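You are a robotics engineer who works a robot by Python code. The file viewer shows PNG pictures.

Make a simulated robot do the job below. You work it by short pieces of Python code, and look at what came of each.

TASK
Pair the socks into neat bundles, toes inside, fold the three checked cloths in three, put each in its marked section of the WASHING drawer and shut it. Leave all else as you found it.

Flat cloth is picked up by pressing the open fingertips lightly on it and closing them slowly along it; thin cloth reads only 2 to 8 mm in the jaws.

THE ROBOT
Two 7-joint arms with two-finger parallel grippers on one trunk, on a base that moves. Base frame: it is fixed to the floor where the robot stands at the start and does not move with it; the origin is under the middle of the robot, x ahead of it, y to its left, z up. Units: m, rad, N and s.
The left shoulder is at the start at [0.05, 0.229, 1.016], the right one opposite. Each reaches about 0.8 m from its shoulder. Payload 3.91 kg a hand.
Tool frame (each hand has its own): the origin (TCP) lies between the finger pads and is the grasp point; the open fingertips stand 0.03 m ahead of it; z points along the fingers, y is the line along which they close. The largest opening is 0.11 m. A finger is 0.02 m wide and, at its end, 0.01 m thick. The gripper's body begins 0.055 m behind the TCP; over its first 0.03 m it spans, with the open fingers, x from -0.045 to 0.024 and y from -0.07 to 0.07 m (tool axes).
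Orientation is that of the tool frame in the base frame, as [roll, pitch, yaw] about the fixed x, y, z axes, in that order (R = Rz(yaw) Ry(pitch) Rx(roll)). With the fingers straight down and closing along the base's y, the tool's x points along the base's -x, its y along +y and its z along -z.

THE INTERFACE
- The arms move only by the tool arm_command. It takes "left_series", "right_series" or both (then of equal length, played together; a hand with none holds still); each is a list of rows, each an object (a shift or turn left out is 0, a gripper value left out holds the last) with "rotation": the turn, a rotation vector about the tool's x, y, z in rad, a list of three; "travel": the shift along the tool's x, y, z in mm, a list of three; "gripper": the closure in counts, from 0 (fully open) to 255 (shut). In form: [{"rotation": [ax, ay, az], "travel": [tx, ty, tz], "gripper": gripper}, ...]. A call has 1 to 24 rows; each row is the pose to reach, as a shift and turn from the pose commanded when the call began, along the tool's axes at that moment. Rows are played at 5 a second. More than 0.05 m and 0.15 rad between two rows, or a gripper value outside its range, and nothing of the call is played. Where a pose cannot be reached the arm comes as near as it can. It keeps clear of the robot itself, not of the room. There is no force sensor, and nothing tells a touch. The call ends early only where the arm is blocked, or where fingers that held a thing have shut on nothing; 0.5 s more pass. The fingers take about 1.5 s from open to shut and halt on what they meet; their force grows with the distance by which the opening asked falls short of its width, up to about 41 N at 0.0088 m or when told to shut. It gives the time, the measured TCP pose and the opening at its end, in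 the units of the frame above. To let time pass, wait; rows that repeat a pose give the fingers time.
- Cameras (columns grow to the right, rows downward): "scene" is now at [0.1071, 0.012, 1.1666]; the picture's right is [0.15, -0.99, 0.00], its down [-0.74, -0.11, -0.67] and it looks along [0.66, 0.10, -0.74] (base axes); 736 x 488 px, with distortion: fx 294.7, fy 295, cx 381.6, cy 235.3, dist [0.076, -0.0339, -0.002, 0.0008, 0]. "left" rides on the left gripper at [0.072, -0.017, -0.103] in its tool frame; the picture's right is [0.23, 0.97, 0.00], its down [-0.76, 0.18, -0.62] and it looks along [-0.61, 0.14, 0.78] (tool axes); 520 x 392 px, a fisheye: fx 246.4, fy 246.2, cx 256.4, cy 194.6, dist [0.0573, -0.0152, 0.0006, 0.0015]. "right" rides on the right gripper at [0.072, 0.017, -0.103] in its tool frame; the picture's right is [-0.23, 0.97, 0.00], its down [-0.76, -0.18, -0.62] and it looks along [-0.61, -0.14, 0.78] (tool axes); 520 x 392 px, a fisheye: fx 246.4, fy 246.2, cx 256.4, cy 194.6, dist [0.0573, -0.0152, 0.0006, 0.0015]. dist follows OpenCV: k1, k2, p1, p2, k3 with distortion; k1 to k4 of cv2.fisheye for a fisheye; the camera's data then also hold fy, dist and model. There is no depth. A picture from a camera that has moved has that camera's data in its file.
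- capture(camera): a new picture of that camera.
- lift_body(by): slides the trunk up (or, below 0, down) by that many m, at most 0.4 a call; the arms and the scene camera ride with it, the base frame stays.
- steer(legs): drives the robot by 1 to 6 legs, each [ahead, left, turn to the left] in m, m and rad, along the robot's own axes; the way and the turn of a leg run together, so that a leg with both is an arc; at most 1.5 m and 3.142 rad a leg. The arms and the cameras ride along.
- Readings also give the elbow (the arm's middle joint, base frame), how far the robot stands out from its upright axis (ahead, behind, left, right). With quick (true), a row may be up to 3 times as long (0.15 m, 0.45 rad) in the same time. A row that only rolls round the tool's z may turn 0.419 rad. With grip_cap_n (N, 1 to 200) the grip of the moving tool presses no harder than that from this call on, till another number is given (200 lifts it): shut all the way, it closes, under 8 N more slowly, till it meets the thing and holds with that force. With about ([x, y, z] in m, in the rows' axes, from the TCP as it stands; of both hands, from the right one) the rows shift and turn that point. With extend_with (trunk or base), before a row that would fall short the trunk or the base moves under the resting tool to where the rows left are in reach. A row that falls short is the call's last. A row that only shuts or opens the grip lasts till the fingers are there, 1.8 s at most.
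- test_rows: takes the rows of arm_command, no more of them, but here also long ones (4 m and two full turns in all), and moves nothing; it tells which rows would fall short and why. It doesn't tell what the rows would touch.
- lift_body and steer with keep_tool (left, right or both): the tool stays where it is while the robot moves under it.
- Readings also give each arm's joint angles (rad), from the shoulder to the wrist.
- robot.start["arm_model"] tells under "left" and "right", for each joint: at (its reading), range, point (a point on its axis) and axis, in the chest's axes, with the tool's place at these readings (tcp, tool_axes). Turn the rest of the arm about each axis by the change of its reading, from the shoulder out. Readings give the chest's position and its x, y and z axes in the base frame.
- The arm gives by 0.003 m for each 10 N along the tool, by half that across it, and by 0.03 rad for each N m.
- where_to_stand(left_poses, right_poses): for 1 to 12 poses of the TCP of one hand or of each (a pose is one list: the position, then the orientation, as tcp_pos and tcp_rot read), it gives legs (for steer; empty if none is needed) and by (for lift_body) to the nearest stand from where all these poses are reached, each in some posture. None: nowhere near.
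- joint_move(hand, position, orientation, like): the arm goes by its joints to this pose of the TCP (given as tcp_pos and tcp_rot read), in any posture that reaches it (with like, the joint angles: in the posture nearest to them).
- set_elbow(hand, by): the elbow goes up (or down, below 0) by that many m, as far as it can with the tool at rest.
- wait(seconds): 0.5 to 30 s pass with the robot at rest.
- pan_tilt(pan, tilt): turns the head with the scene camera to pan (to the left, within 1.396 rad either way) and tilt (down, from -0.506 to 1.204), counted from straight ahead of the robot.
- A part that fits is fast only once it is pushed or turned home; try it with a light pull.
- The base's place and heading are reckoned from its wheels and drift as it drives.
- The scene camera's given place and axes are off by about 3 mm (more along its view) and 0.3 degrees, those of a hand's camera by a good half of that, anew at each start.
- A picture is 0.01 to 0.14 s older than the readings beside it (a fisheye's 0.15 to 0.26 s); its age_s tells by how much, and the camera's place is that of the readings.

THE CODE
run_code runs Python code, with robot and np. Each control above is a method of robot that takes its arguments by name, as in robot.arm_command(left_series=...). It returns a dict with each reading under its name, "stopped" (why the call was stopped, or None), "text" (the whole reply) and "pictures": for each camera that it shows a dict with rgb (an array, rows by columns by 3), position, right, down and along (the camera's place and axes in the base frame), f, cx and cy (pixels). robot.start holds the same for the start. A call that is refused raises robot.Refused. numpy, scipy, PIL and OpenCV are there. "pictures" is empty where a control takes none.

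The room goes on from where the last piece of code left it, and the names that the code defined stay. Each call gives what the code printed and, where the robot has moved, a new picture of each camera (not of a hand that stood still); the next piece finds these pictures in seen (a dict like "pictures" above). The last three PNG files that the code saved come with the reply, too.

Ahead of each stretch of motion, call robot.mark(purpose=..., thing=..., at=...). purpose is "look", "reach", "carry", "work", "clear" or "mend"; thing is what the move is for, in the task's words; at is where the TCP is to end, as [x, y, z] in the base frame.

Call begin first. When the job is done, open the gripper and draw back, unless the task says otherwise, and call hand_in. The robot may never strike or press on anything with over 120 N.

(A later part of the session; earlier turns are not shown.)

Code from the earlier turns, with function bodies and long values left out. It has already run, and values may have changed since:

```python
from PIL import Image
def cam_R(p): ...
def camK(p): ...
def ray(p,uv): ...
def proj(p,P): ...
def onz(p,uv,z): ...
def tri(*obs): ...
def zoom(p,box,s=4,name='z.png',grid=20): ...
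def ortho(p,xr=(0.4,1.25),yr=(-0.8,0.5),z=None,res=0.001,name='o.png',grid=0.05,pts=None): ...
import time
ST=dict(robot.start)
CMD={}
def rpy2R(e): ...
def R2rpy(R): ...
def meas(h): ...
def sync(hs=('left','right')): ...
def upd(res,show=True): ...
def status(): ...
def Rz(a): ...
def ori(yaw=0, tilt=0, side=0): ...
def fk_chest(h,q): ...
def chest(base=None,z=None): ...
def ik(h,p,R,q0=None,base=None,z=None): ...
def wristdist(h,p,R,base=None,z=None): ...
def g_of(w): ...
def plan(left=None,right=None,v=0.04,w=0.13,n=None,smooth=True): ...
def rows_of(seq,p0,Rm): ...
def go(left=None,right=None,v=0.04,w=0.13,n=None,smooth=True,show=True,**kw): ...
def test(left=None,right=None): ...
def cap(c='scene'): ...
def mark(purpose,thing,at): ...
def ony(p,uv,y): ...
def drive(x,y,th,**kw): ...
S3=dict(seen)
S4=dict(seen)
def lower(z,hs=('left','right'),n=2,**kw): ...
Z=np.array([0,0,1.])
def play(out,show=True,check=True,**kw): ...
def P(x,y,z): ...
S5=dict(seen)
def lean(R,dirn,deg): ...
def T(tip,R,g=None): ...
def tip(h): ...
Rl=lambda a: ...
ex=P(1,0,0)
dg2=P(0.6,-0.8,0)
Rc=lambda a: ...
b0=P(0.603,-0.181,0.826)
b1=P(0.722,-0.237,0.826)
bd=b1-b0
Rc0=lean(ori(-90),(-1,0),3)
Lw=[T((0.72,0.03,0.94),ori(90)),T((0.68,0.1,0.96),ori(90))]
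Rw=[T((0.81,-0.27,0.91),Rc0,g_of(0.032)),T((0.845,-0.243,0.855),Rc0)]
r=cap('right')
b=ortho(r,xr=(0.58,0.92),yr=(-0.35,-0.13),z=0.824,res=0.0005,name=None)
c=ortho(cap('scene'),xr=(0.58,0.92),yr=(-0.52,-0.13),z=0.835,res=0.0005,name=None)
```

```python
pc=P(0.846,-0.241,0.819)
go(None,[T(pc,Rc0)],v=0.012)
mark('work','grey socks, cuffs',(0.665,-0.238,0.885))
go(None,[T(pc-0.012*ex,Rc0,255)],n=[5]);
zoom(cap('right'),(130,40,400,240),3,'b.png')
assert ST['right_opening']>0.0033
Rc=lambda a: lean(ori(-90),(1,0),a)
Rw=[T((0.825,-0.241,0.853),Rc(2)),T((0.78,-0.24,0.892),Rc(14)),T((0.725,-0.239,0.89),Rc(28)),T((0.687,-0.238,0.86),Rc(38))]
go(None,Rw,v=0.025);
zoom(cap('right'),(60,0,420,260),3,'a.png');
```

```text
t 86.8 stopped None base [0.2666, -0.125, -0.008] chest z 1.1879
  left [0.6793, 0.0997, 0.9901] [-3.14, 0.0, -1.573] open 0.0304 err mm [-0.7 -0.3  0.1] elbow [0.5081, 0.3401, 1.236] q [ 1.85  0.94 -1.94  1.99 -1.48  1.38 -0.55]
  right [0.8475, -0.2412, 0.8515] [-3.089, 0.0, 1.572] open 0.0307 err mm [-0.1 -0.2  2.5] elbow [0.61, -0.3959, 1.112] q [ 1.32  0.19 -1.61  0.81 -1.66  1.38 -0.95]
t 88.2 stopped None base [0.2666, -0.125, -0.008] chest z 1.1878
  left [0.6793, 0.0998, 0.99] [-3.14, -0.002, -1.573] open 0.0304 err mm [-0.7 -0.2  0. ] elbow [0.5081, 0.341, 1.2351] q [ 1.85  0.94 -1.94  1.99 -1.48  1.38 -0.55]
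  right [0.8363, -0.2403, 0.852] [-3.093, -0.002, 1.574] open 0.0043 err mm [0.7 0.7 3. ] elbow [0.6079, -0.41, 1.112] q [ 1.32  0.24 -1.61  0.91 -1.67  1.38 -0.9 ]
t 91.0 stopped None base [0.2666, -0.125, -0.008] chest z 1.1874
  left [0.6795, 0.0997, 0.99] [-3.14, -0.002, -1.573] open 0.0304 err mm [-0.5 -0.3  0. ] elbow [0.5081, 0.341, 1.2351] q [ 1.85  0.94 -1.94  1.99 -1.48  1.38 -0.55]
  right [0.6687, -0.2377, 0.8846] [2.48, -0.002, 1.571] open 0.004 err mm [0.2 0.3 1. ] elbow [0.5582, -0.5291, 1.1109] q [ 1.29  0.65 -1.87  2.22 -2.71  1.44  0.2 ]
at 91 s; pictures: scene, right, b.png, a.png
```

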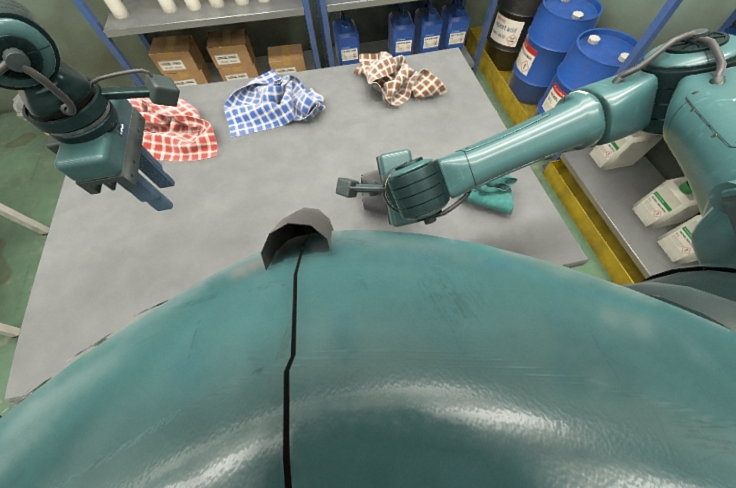

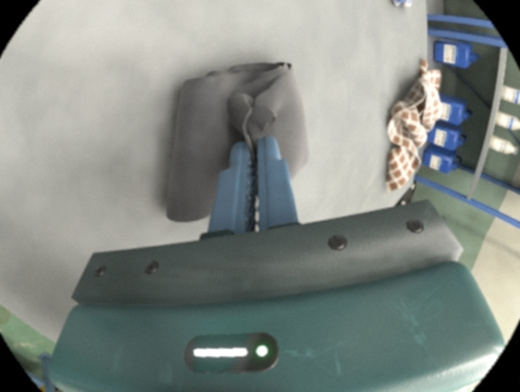

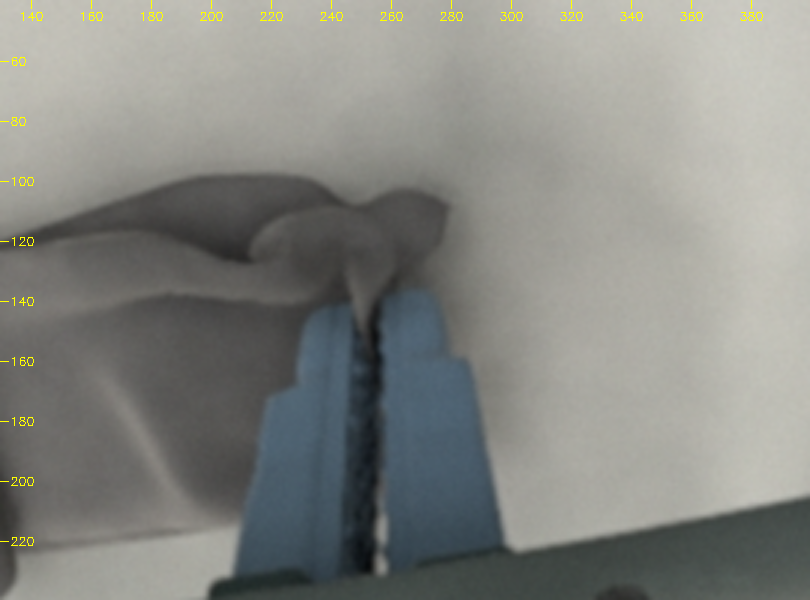

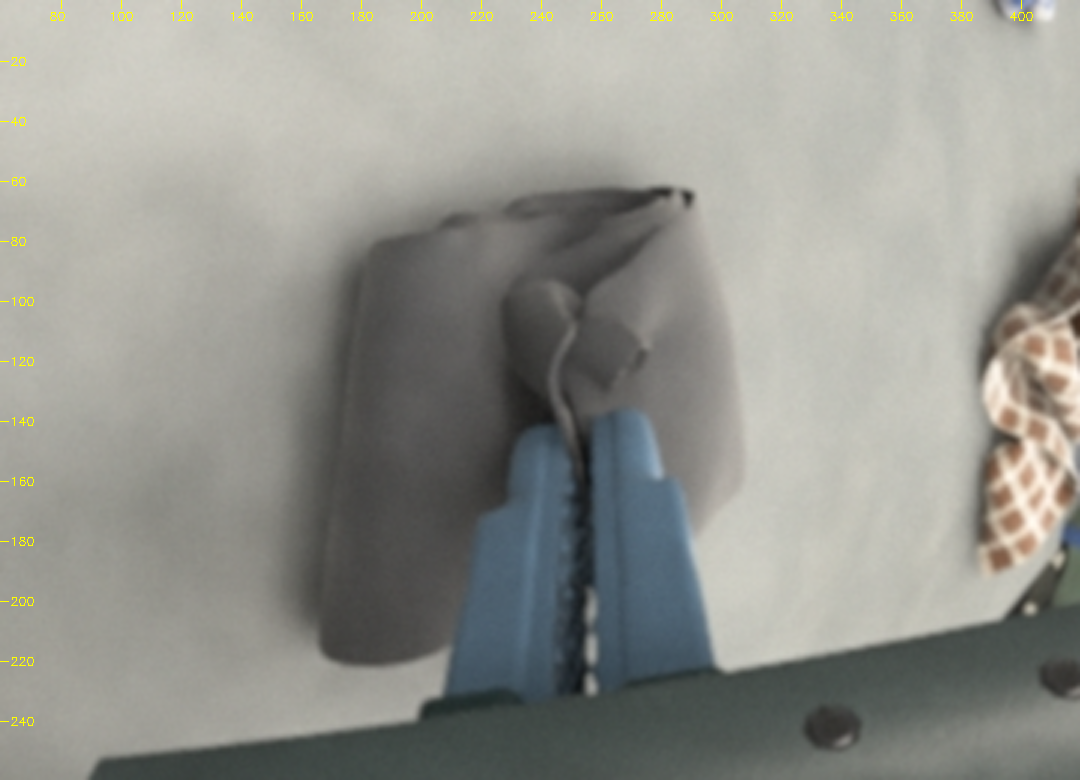

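```python
Rw=[T((0.680,-0.238,0.852),Rc(34)),T((0.668,-0.238,0.854),Rc(15),g_of(0.036)),T((0.635,-0.238,0.85),Rc(3)),T((0.625,-0.24,0.875),Rc(0)),T((0.68,-0.28,0.94),Rc(0))]
mark('clear','grey socks, cuffs',Rw[-1][0])
go(None,Rw,n=[1,4,3,1,3]);
zoom(cap('right'),(60,0,420,260),3,'a.png'); zoom(cap('scene'),(340,130,530,240),6,'b.png');
```

```text
t 94.0 stopped None base [0.2666, -0.125, -0.008] chest z 1.1884
  left [0.6795, 0.0998, 0.99] [-3.14, -0.002, -1.573] open 0.0304 err mm [-0.5 -0.2  0. ] elbow [0.5081, 0.341, 1.236] q [ 1.85  0.94 -1.94  1.99 -1.48  1.38 -0.55]
  right [0.6804, -0.2797, 0.9712] [3.138, 0.0, 1.571] open 0.0363 err mm [0.4 0.3 1.2] elbow [0.5521, -0.5521, 1.1748] q [ 1.52  0.74 -1.6   1.94 -1.63  1.53 -0.37]
at 94 s; pictures: scene, right, a.png, b.png
```

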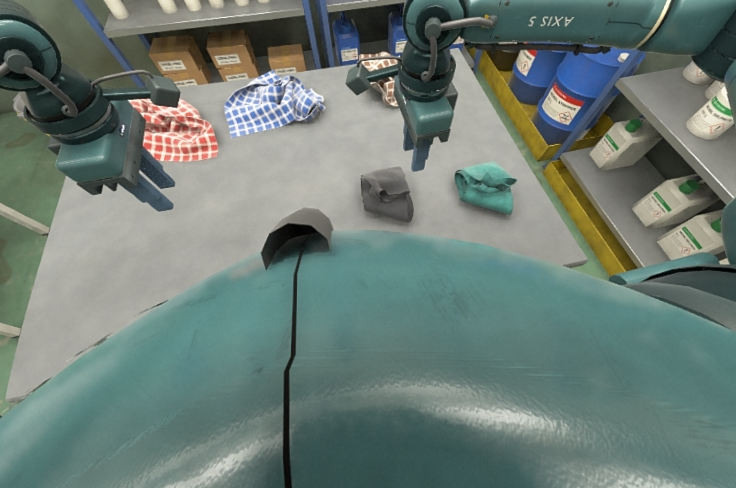

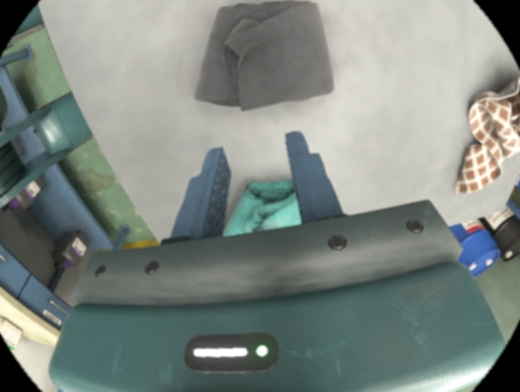

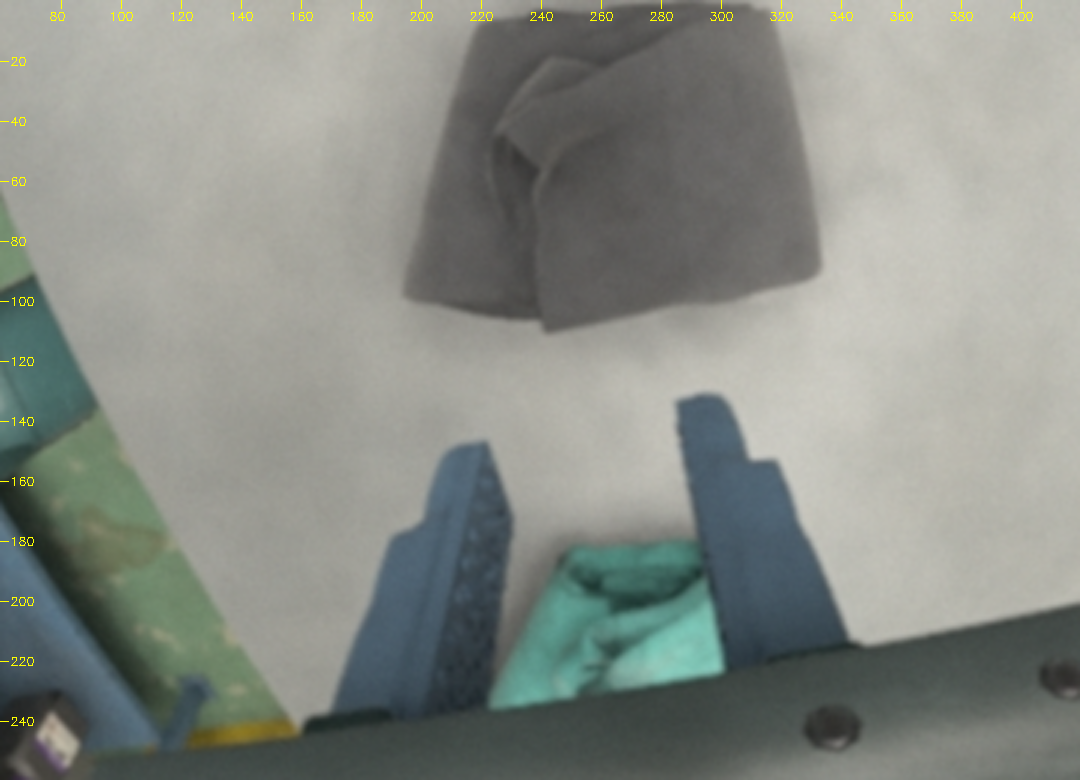

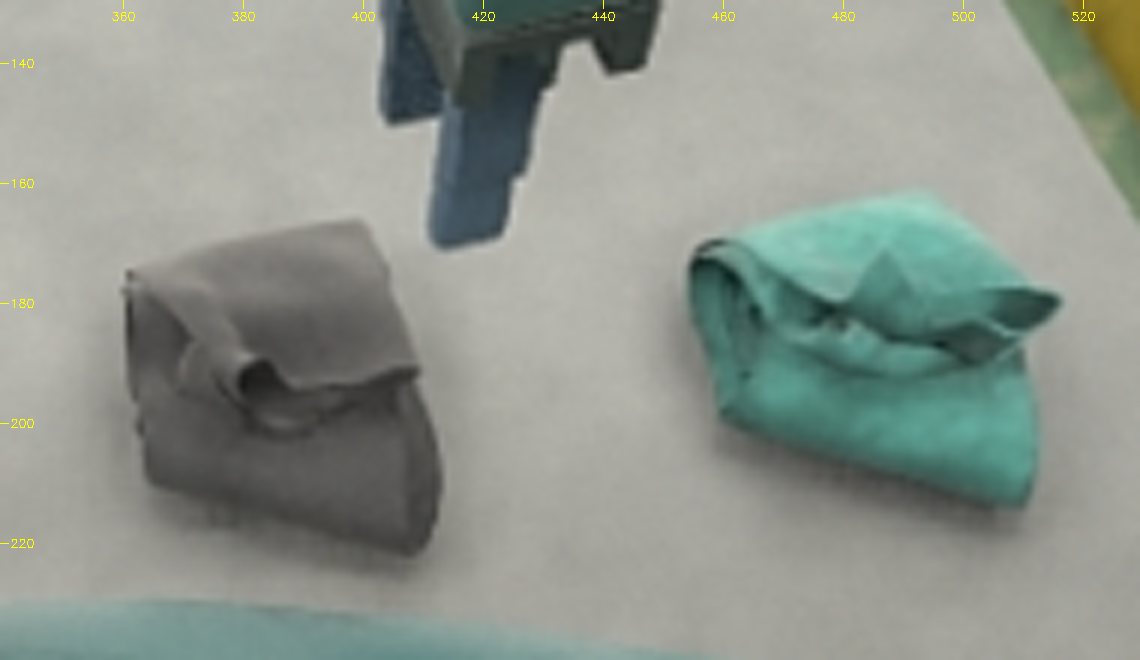

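```python
s=cap('scene'); l=cap('left')
a=zoom(S3['scene'],(255,45,465,145),7,None); b=zoom(s,(125,60,335,170),7,None); Image.fromarray(np.vstack([a,b])).save('a.png')
a=zoom(S3['right'],(295,0,470,220),5,None); b=zoom(S4['right'],(330,0,520,220),5,None); Image.fromarray(np.hstack([a,b])).save('b.png')
a=zoom(S5['right'],(360,80,520,230),5,None); b=zoom(S3['scene'],(470,30,590,110),7,None); b=np.pad(b,((0,a.shape[0]-b.shape[0]),(0,0),(0,0))); Image.fromarray(np.hstack([a,b])).save('c.png')
```

```text
at 94 s; pictures: a.png, b.png, c.png
```

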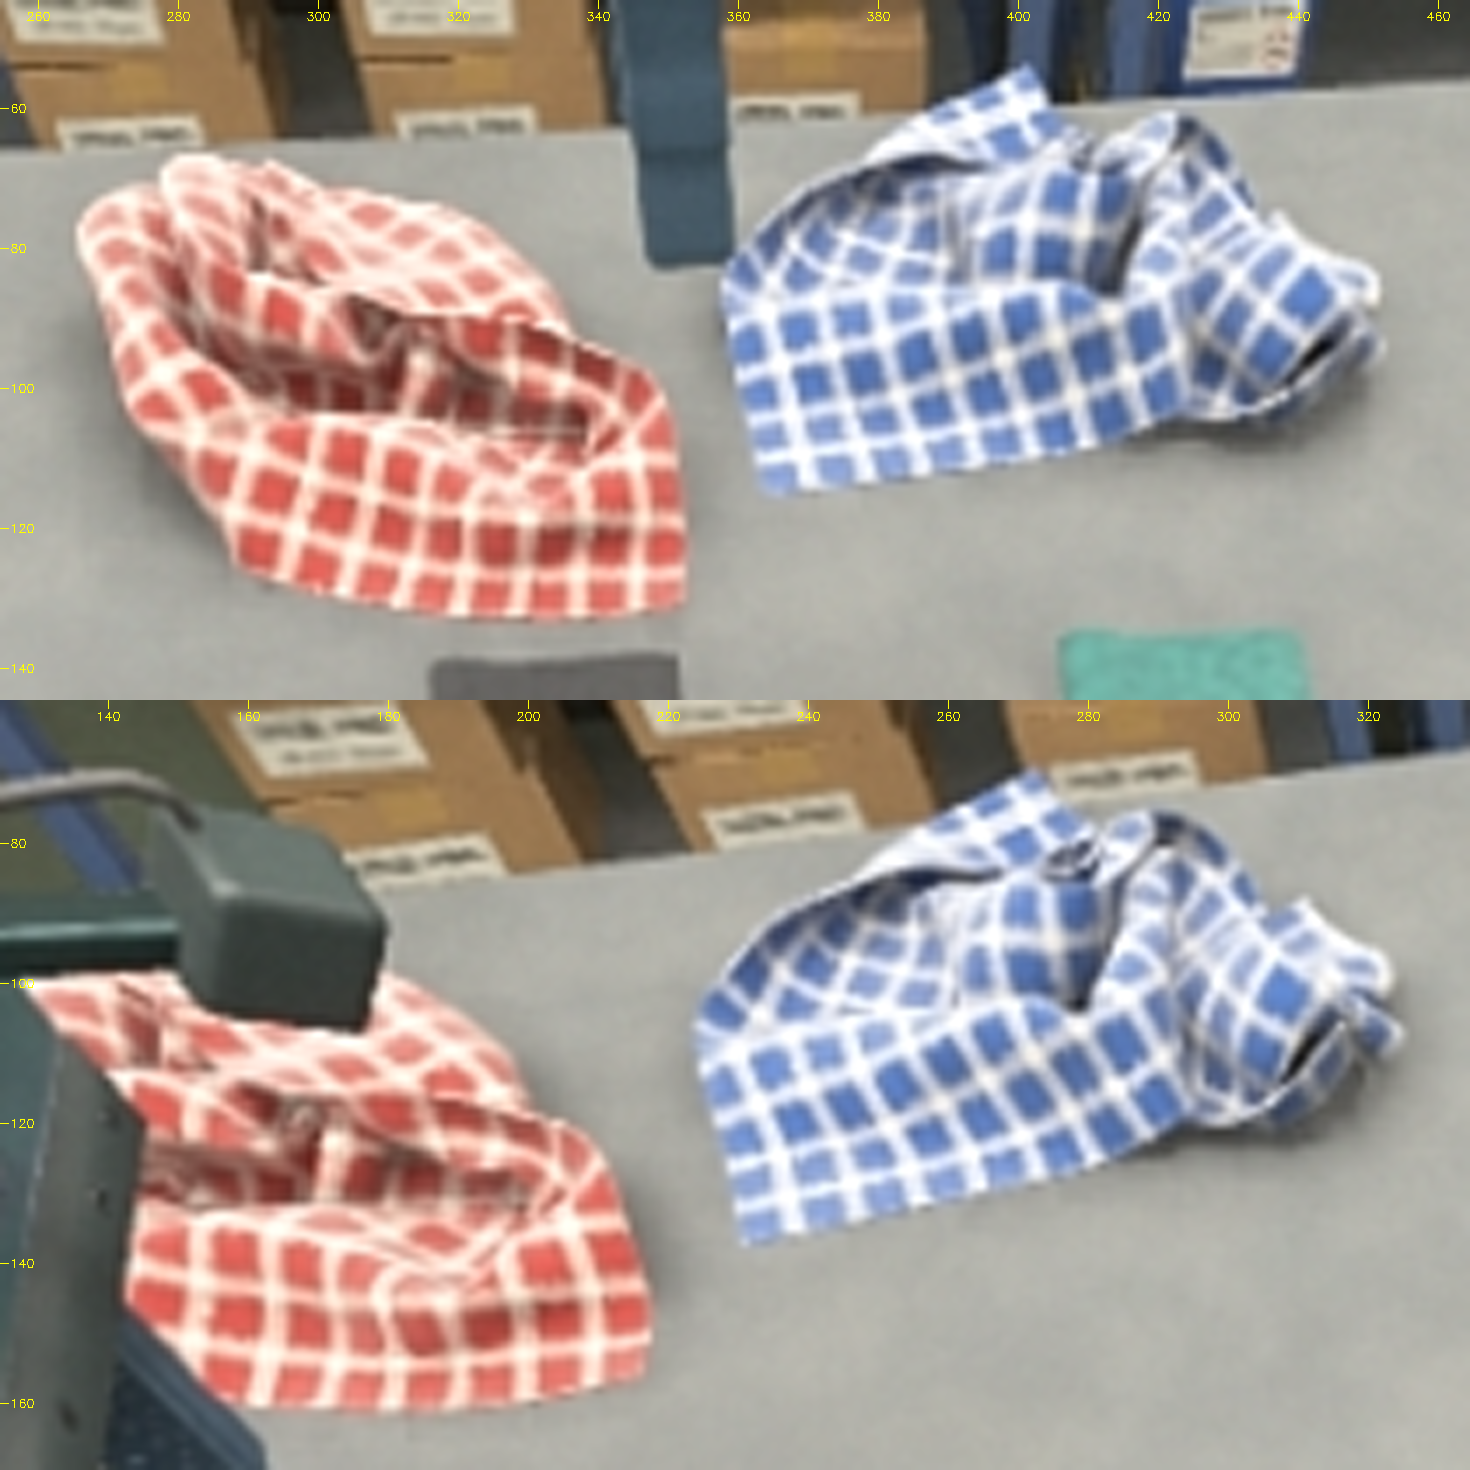

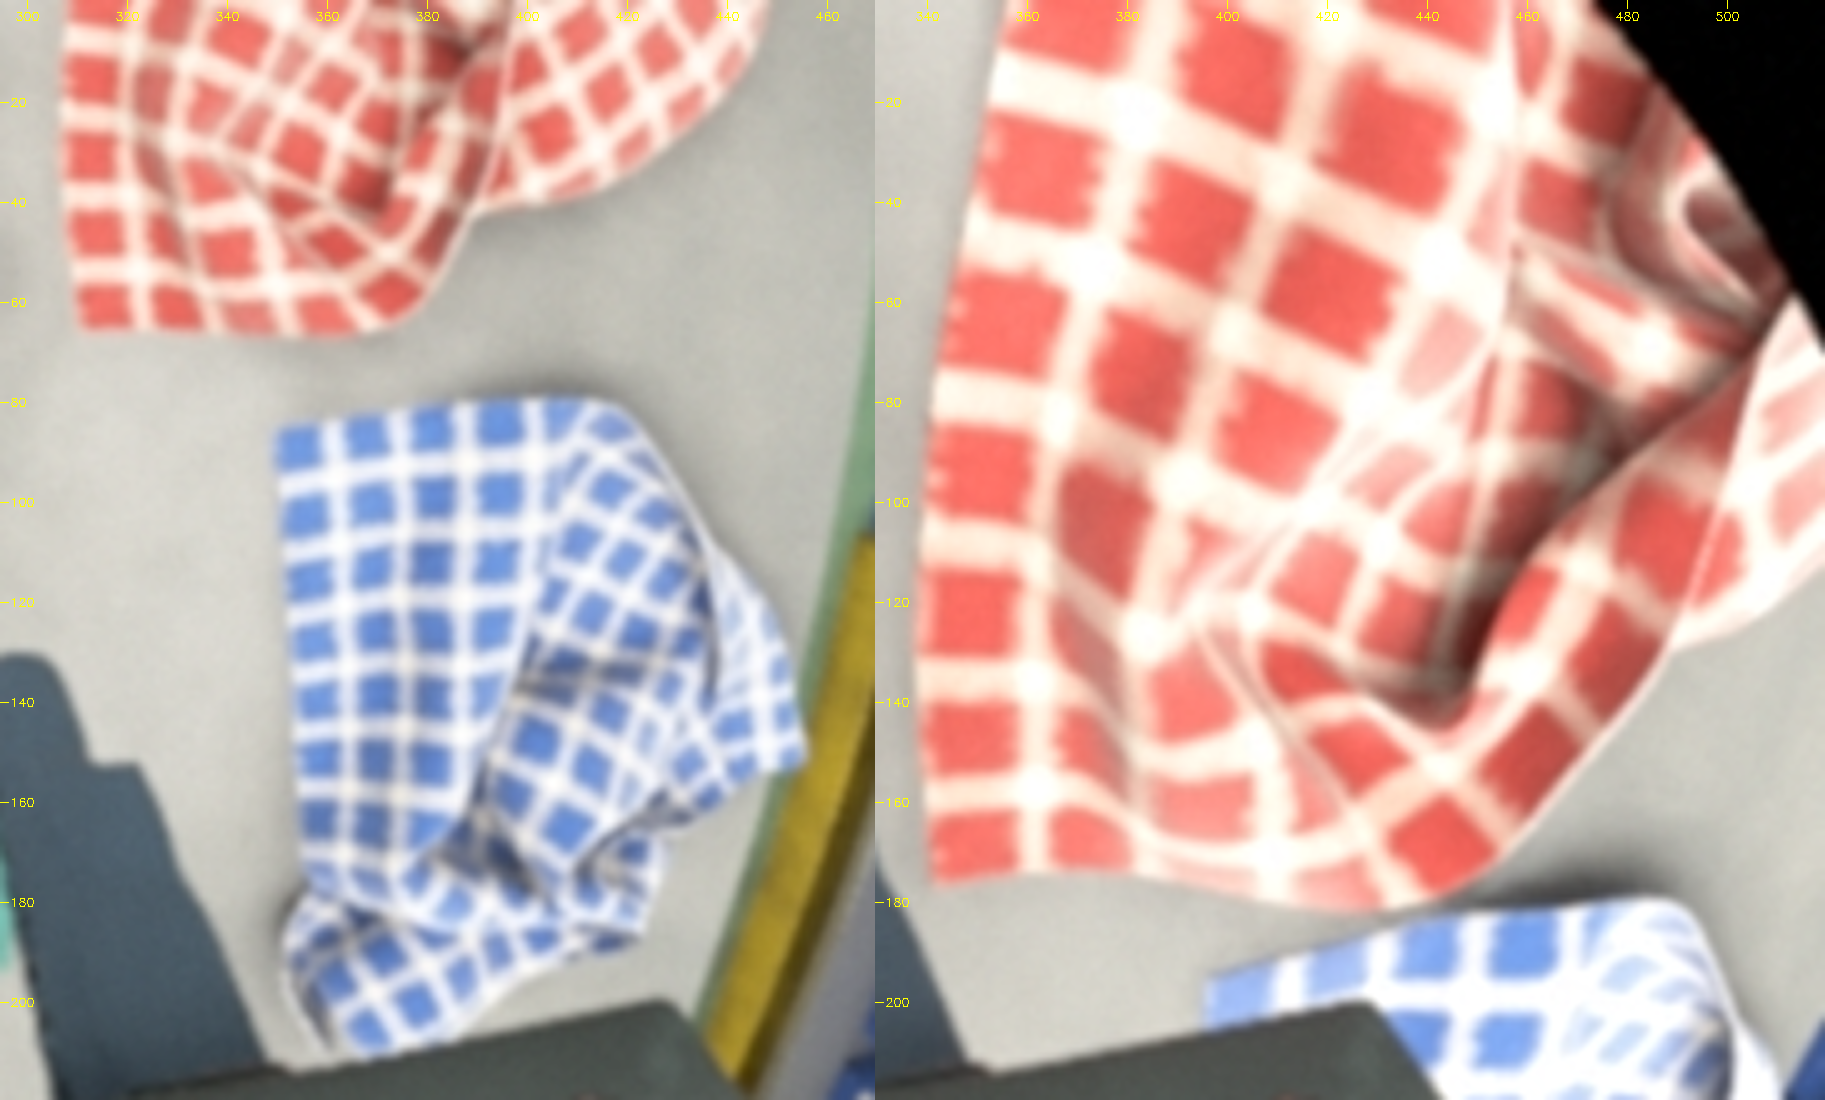

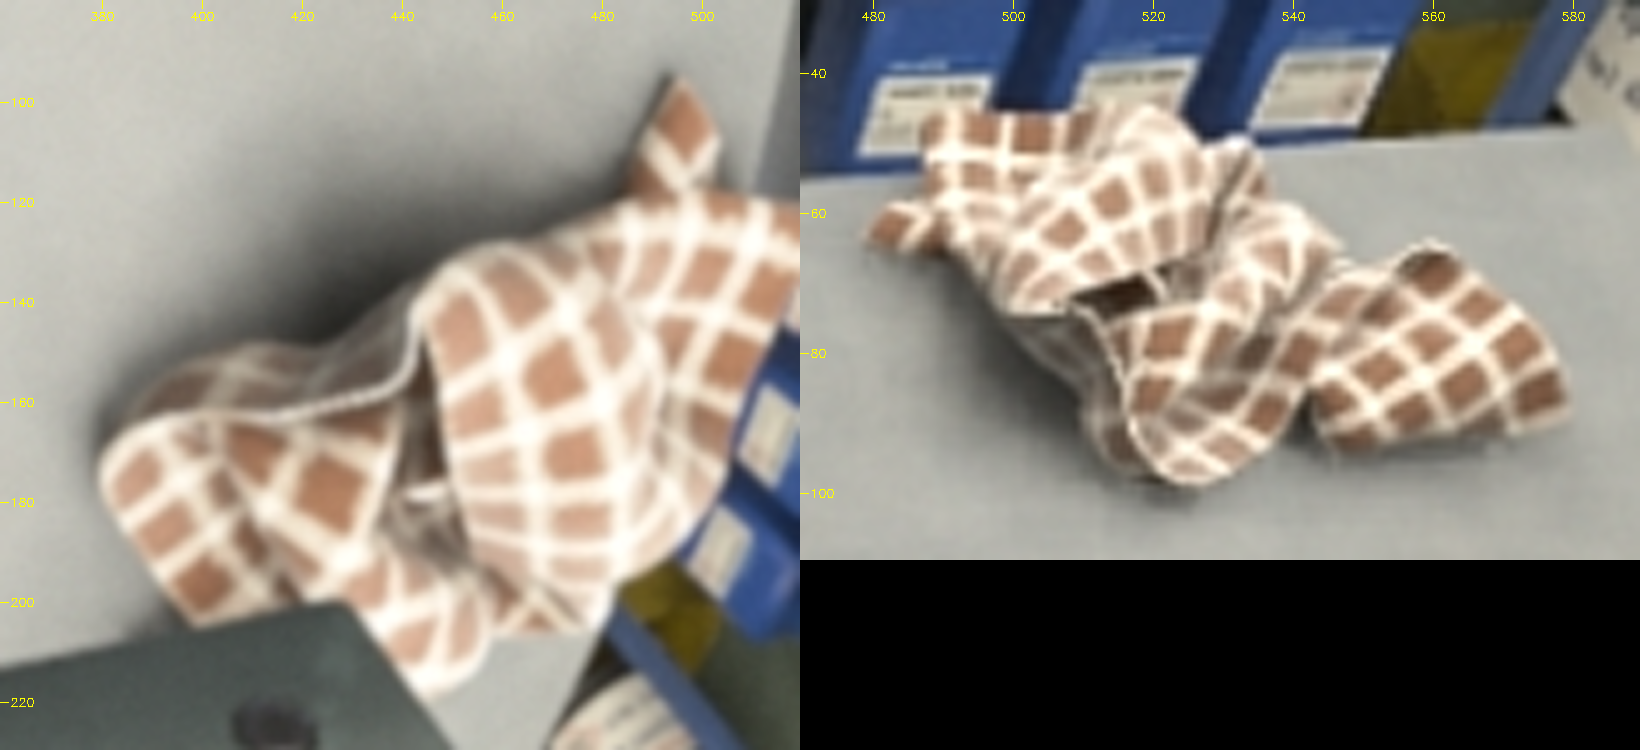

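```python
dd=P(0.707,0.707,0); pa=P(0.891,0.091,0.82)+0.027*dd
Ra=lean(ori(135),(0.707,-0.707),16)
Lw=[T(pa+[-0.06,0,0.10],lean(ori(125),(0.707,-0.707),12),g_of(0.03)),T(pa+0.04*Z,Ra)]
mark('reach','red checked cloth',Lw[-1][0])
go(Lw,None,v=[0.04,0.025])
l=cap('left'); ortho(l,xr=(0.83,1.05),yr=(0.0,0.25),z=0.822,res=0.0004,name='a.png',pts=[pa]);
```

```text
t 96.4 stopped None base [0.2666, -0.125, -0.008] chest z 1.1879
  left [0.904, 0.1156, 0.8884] [3.142, -0.279, -0.786] open 0.0304 err mm [-0.2 -0.3 -0.4] elbow [0.591, 0.2381, 1.1539] q [ 1.47  0.52 -1.82  0.89 -1.32  1.03 -0.47]
  right [0.68, -0.2796, 0.971] [3.136, 0.002, 1.571] open 0.0363 err mm [0.  0.4 1. ] elbow [0.5521, -0.5521, 1.1748] q [ 1.52  0.74 -1.6   1.95 -1.64  1.53 -0.37]
at 96 s; pictures: scene, left, a.png
```

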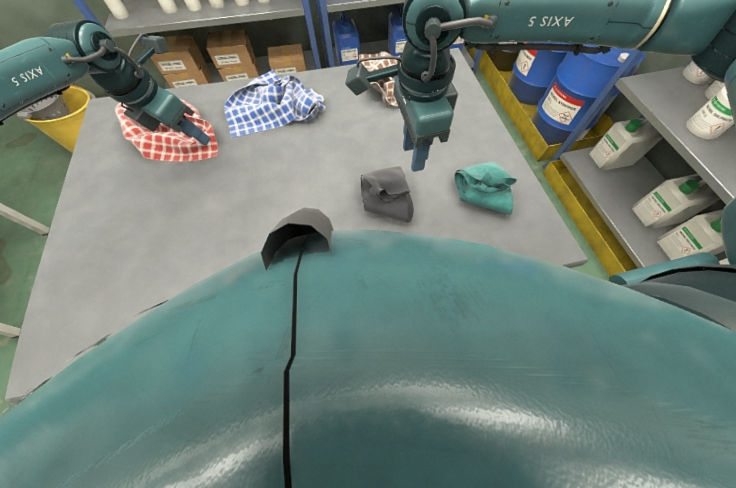

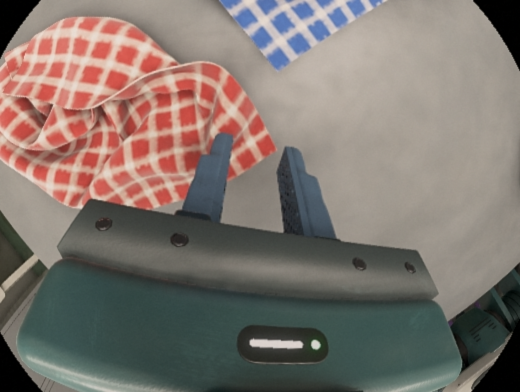

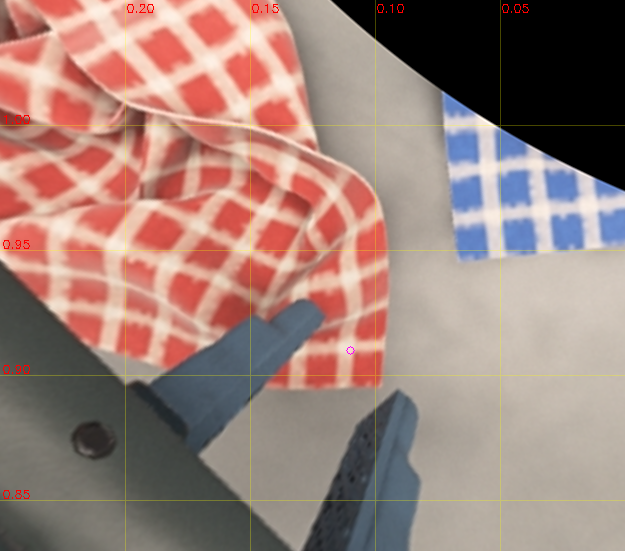

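```python
pa=P(0.917,0.1125,0.8205)
go([T(pa,Ra)],None,v=0.013)
mark('work','red checked cloth',CMD['left'][0])
go([T(pa+0.008*dd,Ra,255)],None,n=[5])
zoom(cap('left'),(130,40,400,240),4,'a.png');
```

```text
t 97.6 stopped None base [0.2666, -0.125, -0.008] chest z 1.1879
  left [0.911, 0.1179, 0.8492] [3.14, -0.279, -0.786] open 0.0304 err mm [-0.2 -0.4 -0.1] elbow [0.596, 0.2179, 1.1281] q [ 1.38  0.45 -1.8   0.73 -1.3   1.   -0.56]
  right [0.6802, -0.2796, 0.9709] [3.136, 0.002, 1.571] open 0.0363 err mm [0.2 0.4 0.9] elbow [0.5521, -0.5521, 1.1748] q [ 1.52  0.74 -1.6   1.95 -1.64  1.53 -0.37]
t 98.7 stopped None base [0.2666, -0.125, -0.008] chest z 1.1879
  left [0.9159, 0.1231, 0.8496] [3.14, -0.278, -0.786] open 0.002 err mm [-0.9 -0.9  0.3] elbow [0.598, 0.2109, 1.1259] q [ 1.37  0.43 -1.78  0.67 -1.29  1.01 -0.61]
  right [0.6801, -0.2796, 0.9709] [3.136, 0.002, 1.571] open 0.0363 err mm [0.1 0.4 0.9] elbow [0.5521, -0.5521, 1.1748] q [ 1.52  0.74 -1.6   1.95 -1.64  1.53 -0.37]
at 99 s; pictures: scene, left, a.png
```

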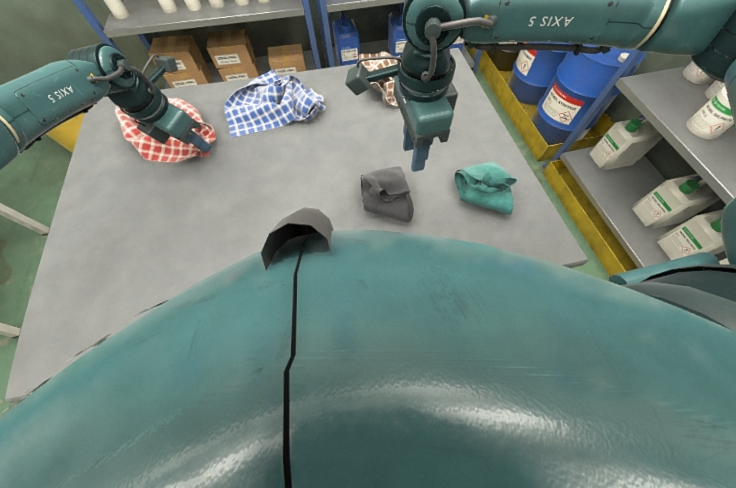

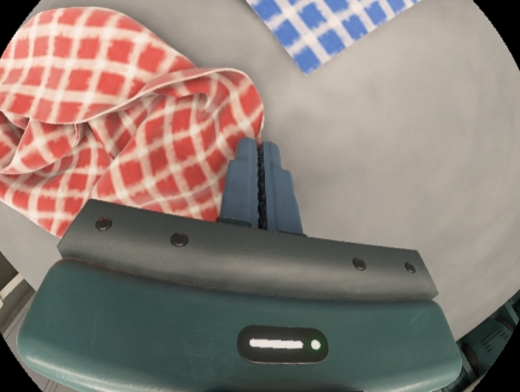

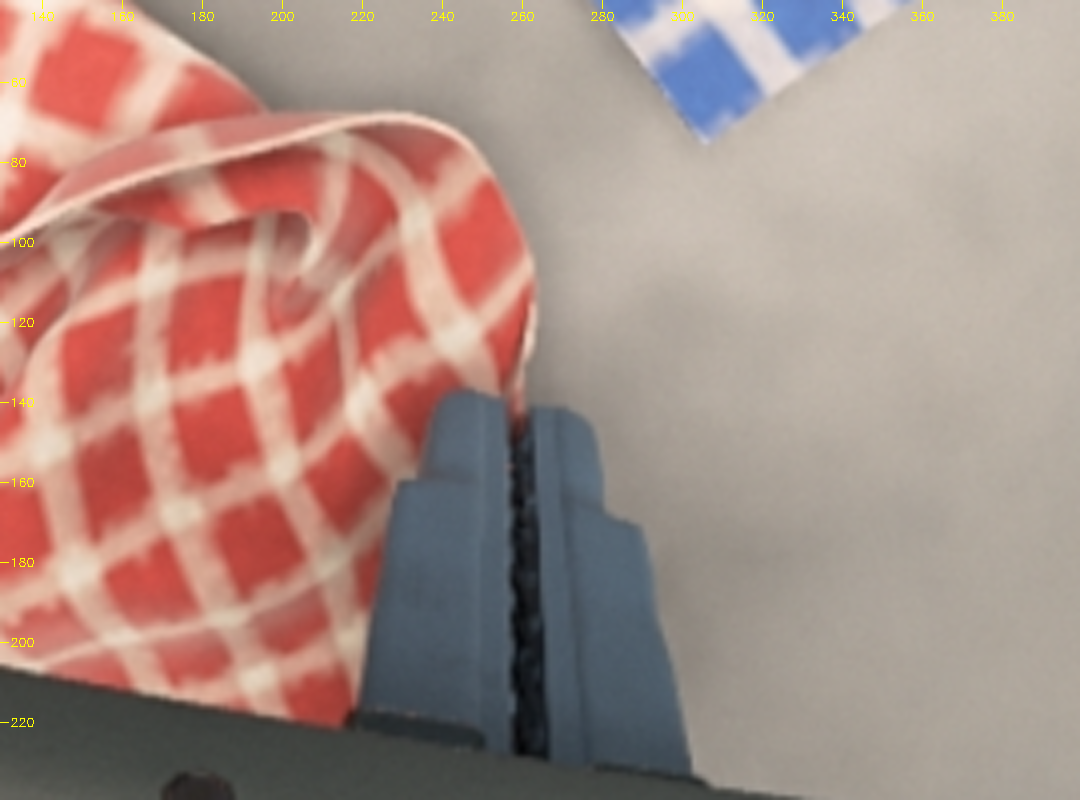

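```python
Lw=[T((0.90,0.13,0.92),lean(ori(130),(0.6,-0.8),18)),T((0.83,0.12,1.10),lean(ori(110),(0.3,-0.9),25)),T((0.72,0.05,1.27),lean(ori(90),(0,-1),35))]
mark('carry','red checked cloth',Lw[-1][0])
go(Lw,None,v=0.04)
time.sleep(1.0)
s=cap('scene'); Image.fromarray(s['rgb']).resize((1472,976),Image.BICUBIC).save('a.png')
```

```text
t 102.0 stopped None base [0.2666, -0.125, -0.008] chest z 1.1882
  left [0.7189, 0.0681, 1.2949] [-3.138, -0.611, -1.573] open 0.002 err mm [-1.1  0.9  0.3] elbow [0.5059, 0.322, 1.295] q [ 2.07  0.85 -1.45  1.42 -0.82  1.67 -0.75]
  right [0.6801, -0.2796, 0.9709] [3.136, 0.002, 1.572] open 0.0363 err mm [0.1 0.4 0.9] elbow [0.552, -0.5521, 1.1739] q [ 1.51  0.74 -1.59  1.95 -1.64  1.53 -0.37]
at 103 s; pictures: scene, left, a.png
```

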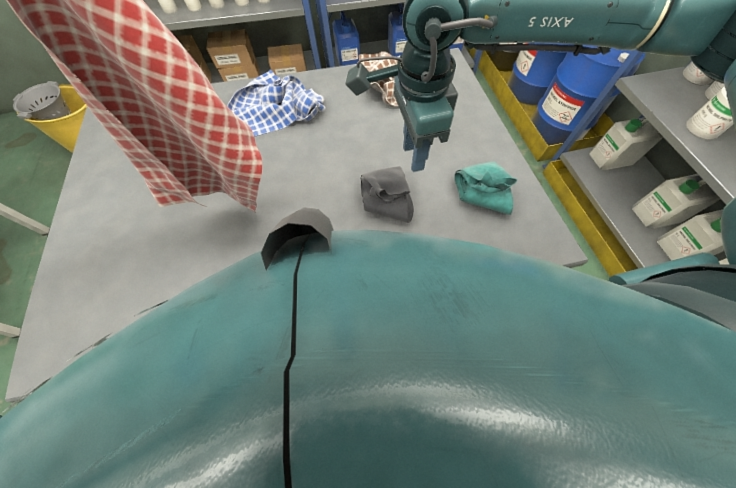

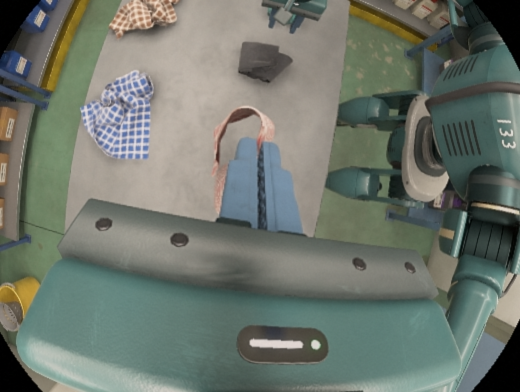

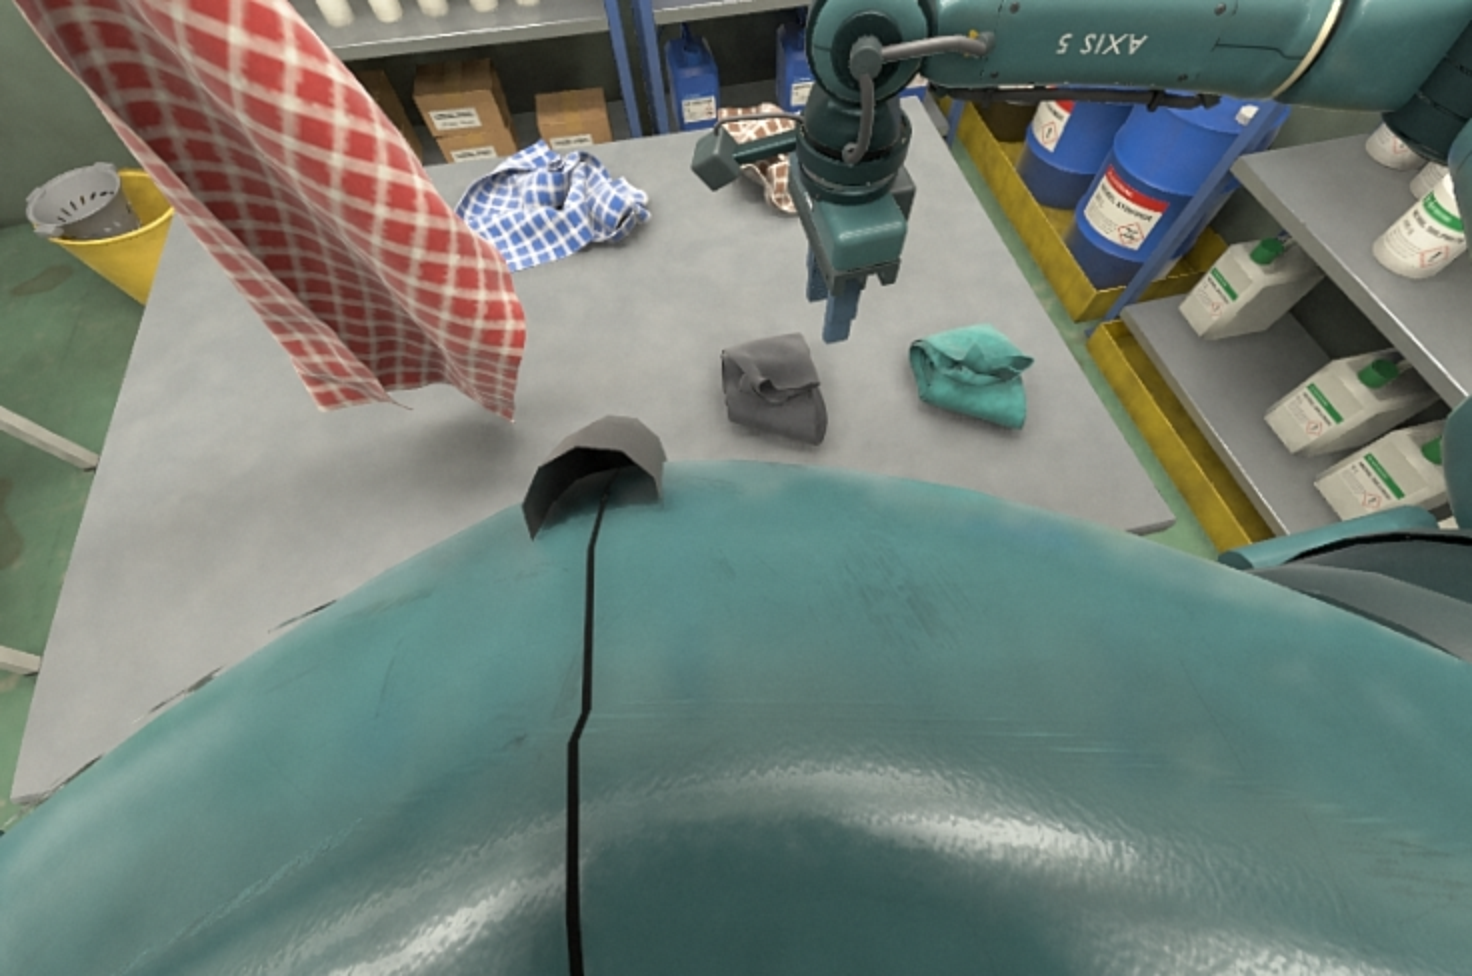

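```python
sA=s
mark('look','red checked cloth',CMD['left'][0])
upd(robot.pan_tilt(pan=0.3,tilt=0.8),False)
s=cap('scene'); zoom(s,(180,0,500,330),4,'a.png');
```

```text
at 104 s; pictures: scene, a.png
```

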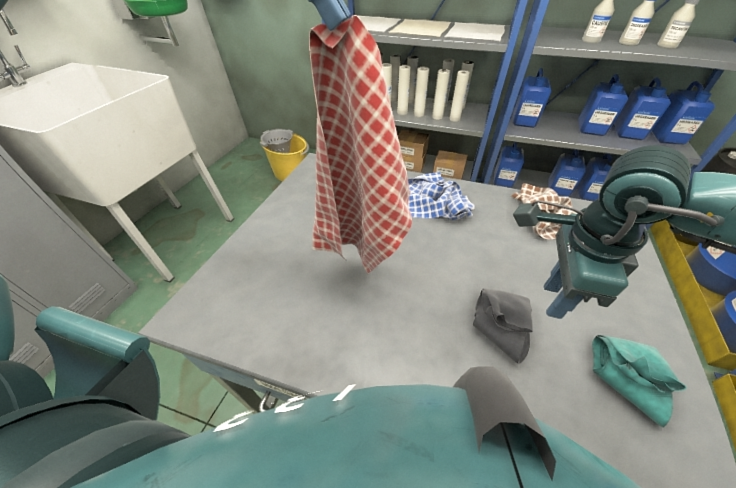

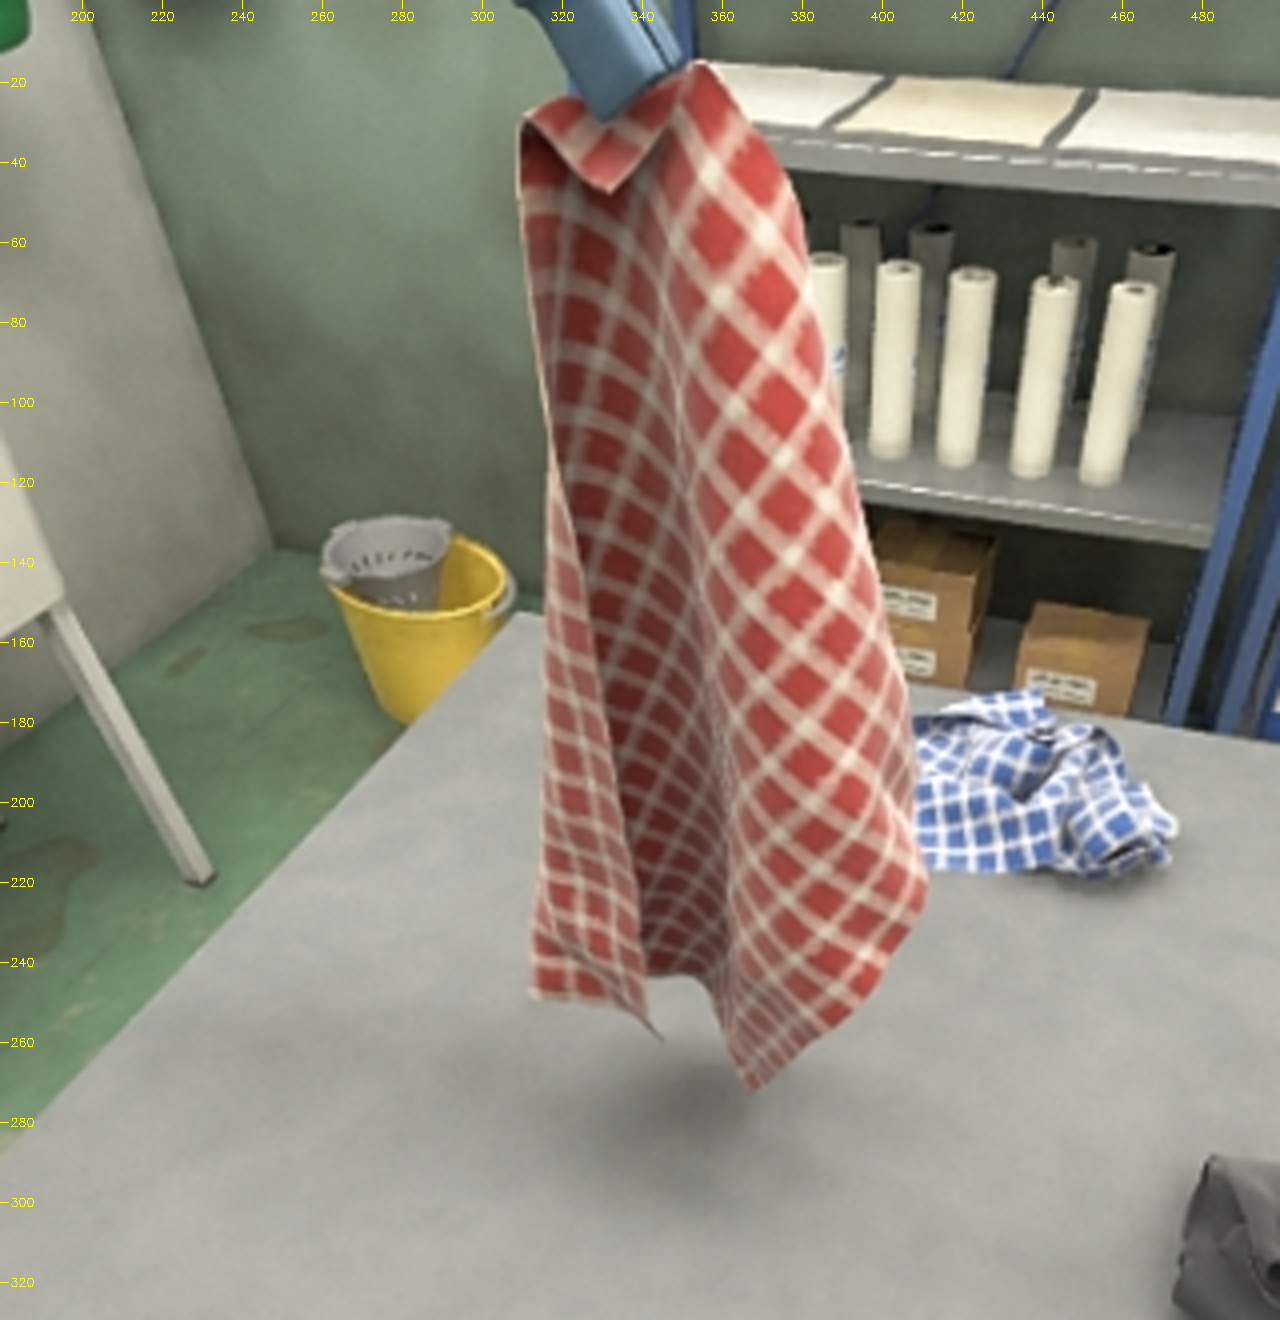

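```python
Rw=[T((0.70,-0.15,0.99),lean(ori(-90),(0,1),70),g_of(0.05))]
mark('reach','red checked cloth, second corner',Rw[-1][0])
go(None,Rw,v=0.04,w=0.14)
r=cap('right'); s=cap('scene'); zoom(r,(100,0,420,240),4,'a.png'); zoom(s,(280,170,440,300),7,'b.png');
```

```text
t 106.8 stopped None base [0.2666, -0.125, -0.008] chest z 1.1868
  left [0.7191, 0.0681, 1.2942] [-3.14, -0.611, -1.571] open 0.002 err mm [-0.9  0.9 -0.4] elbow [0.507, 0.322, 1.294] q [ 2.07  0.85 -1.45  1.42 -0.82  1.68 -0.75]
  right [0.7002, -0.178, 1.0015] [3.131, -1.225, 1.585] open 0.0512 err mm [0.2 0.2 1.2] elbow [0.494, -0.5751, 1.065] q [ 0.95  0.84 -1.15  1.82 -0.94  0.78 -1.16]
at 107 s; pictures: scene, right, a.png, b.png
```

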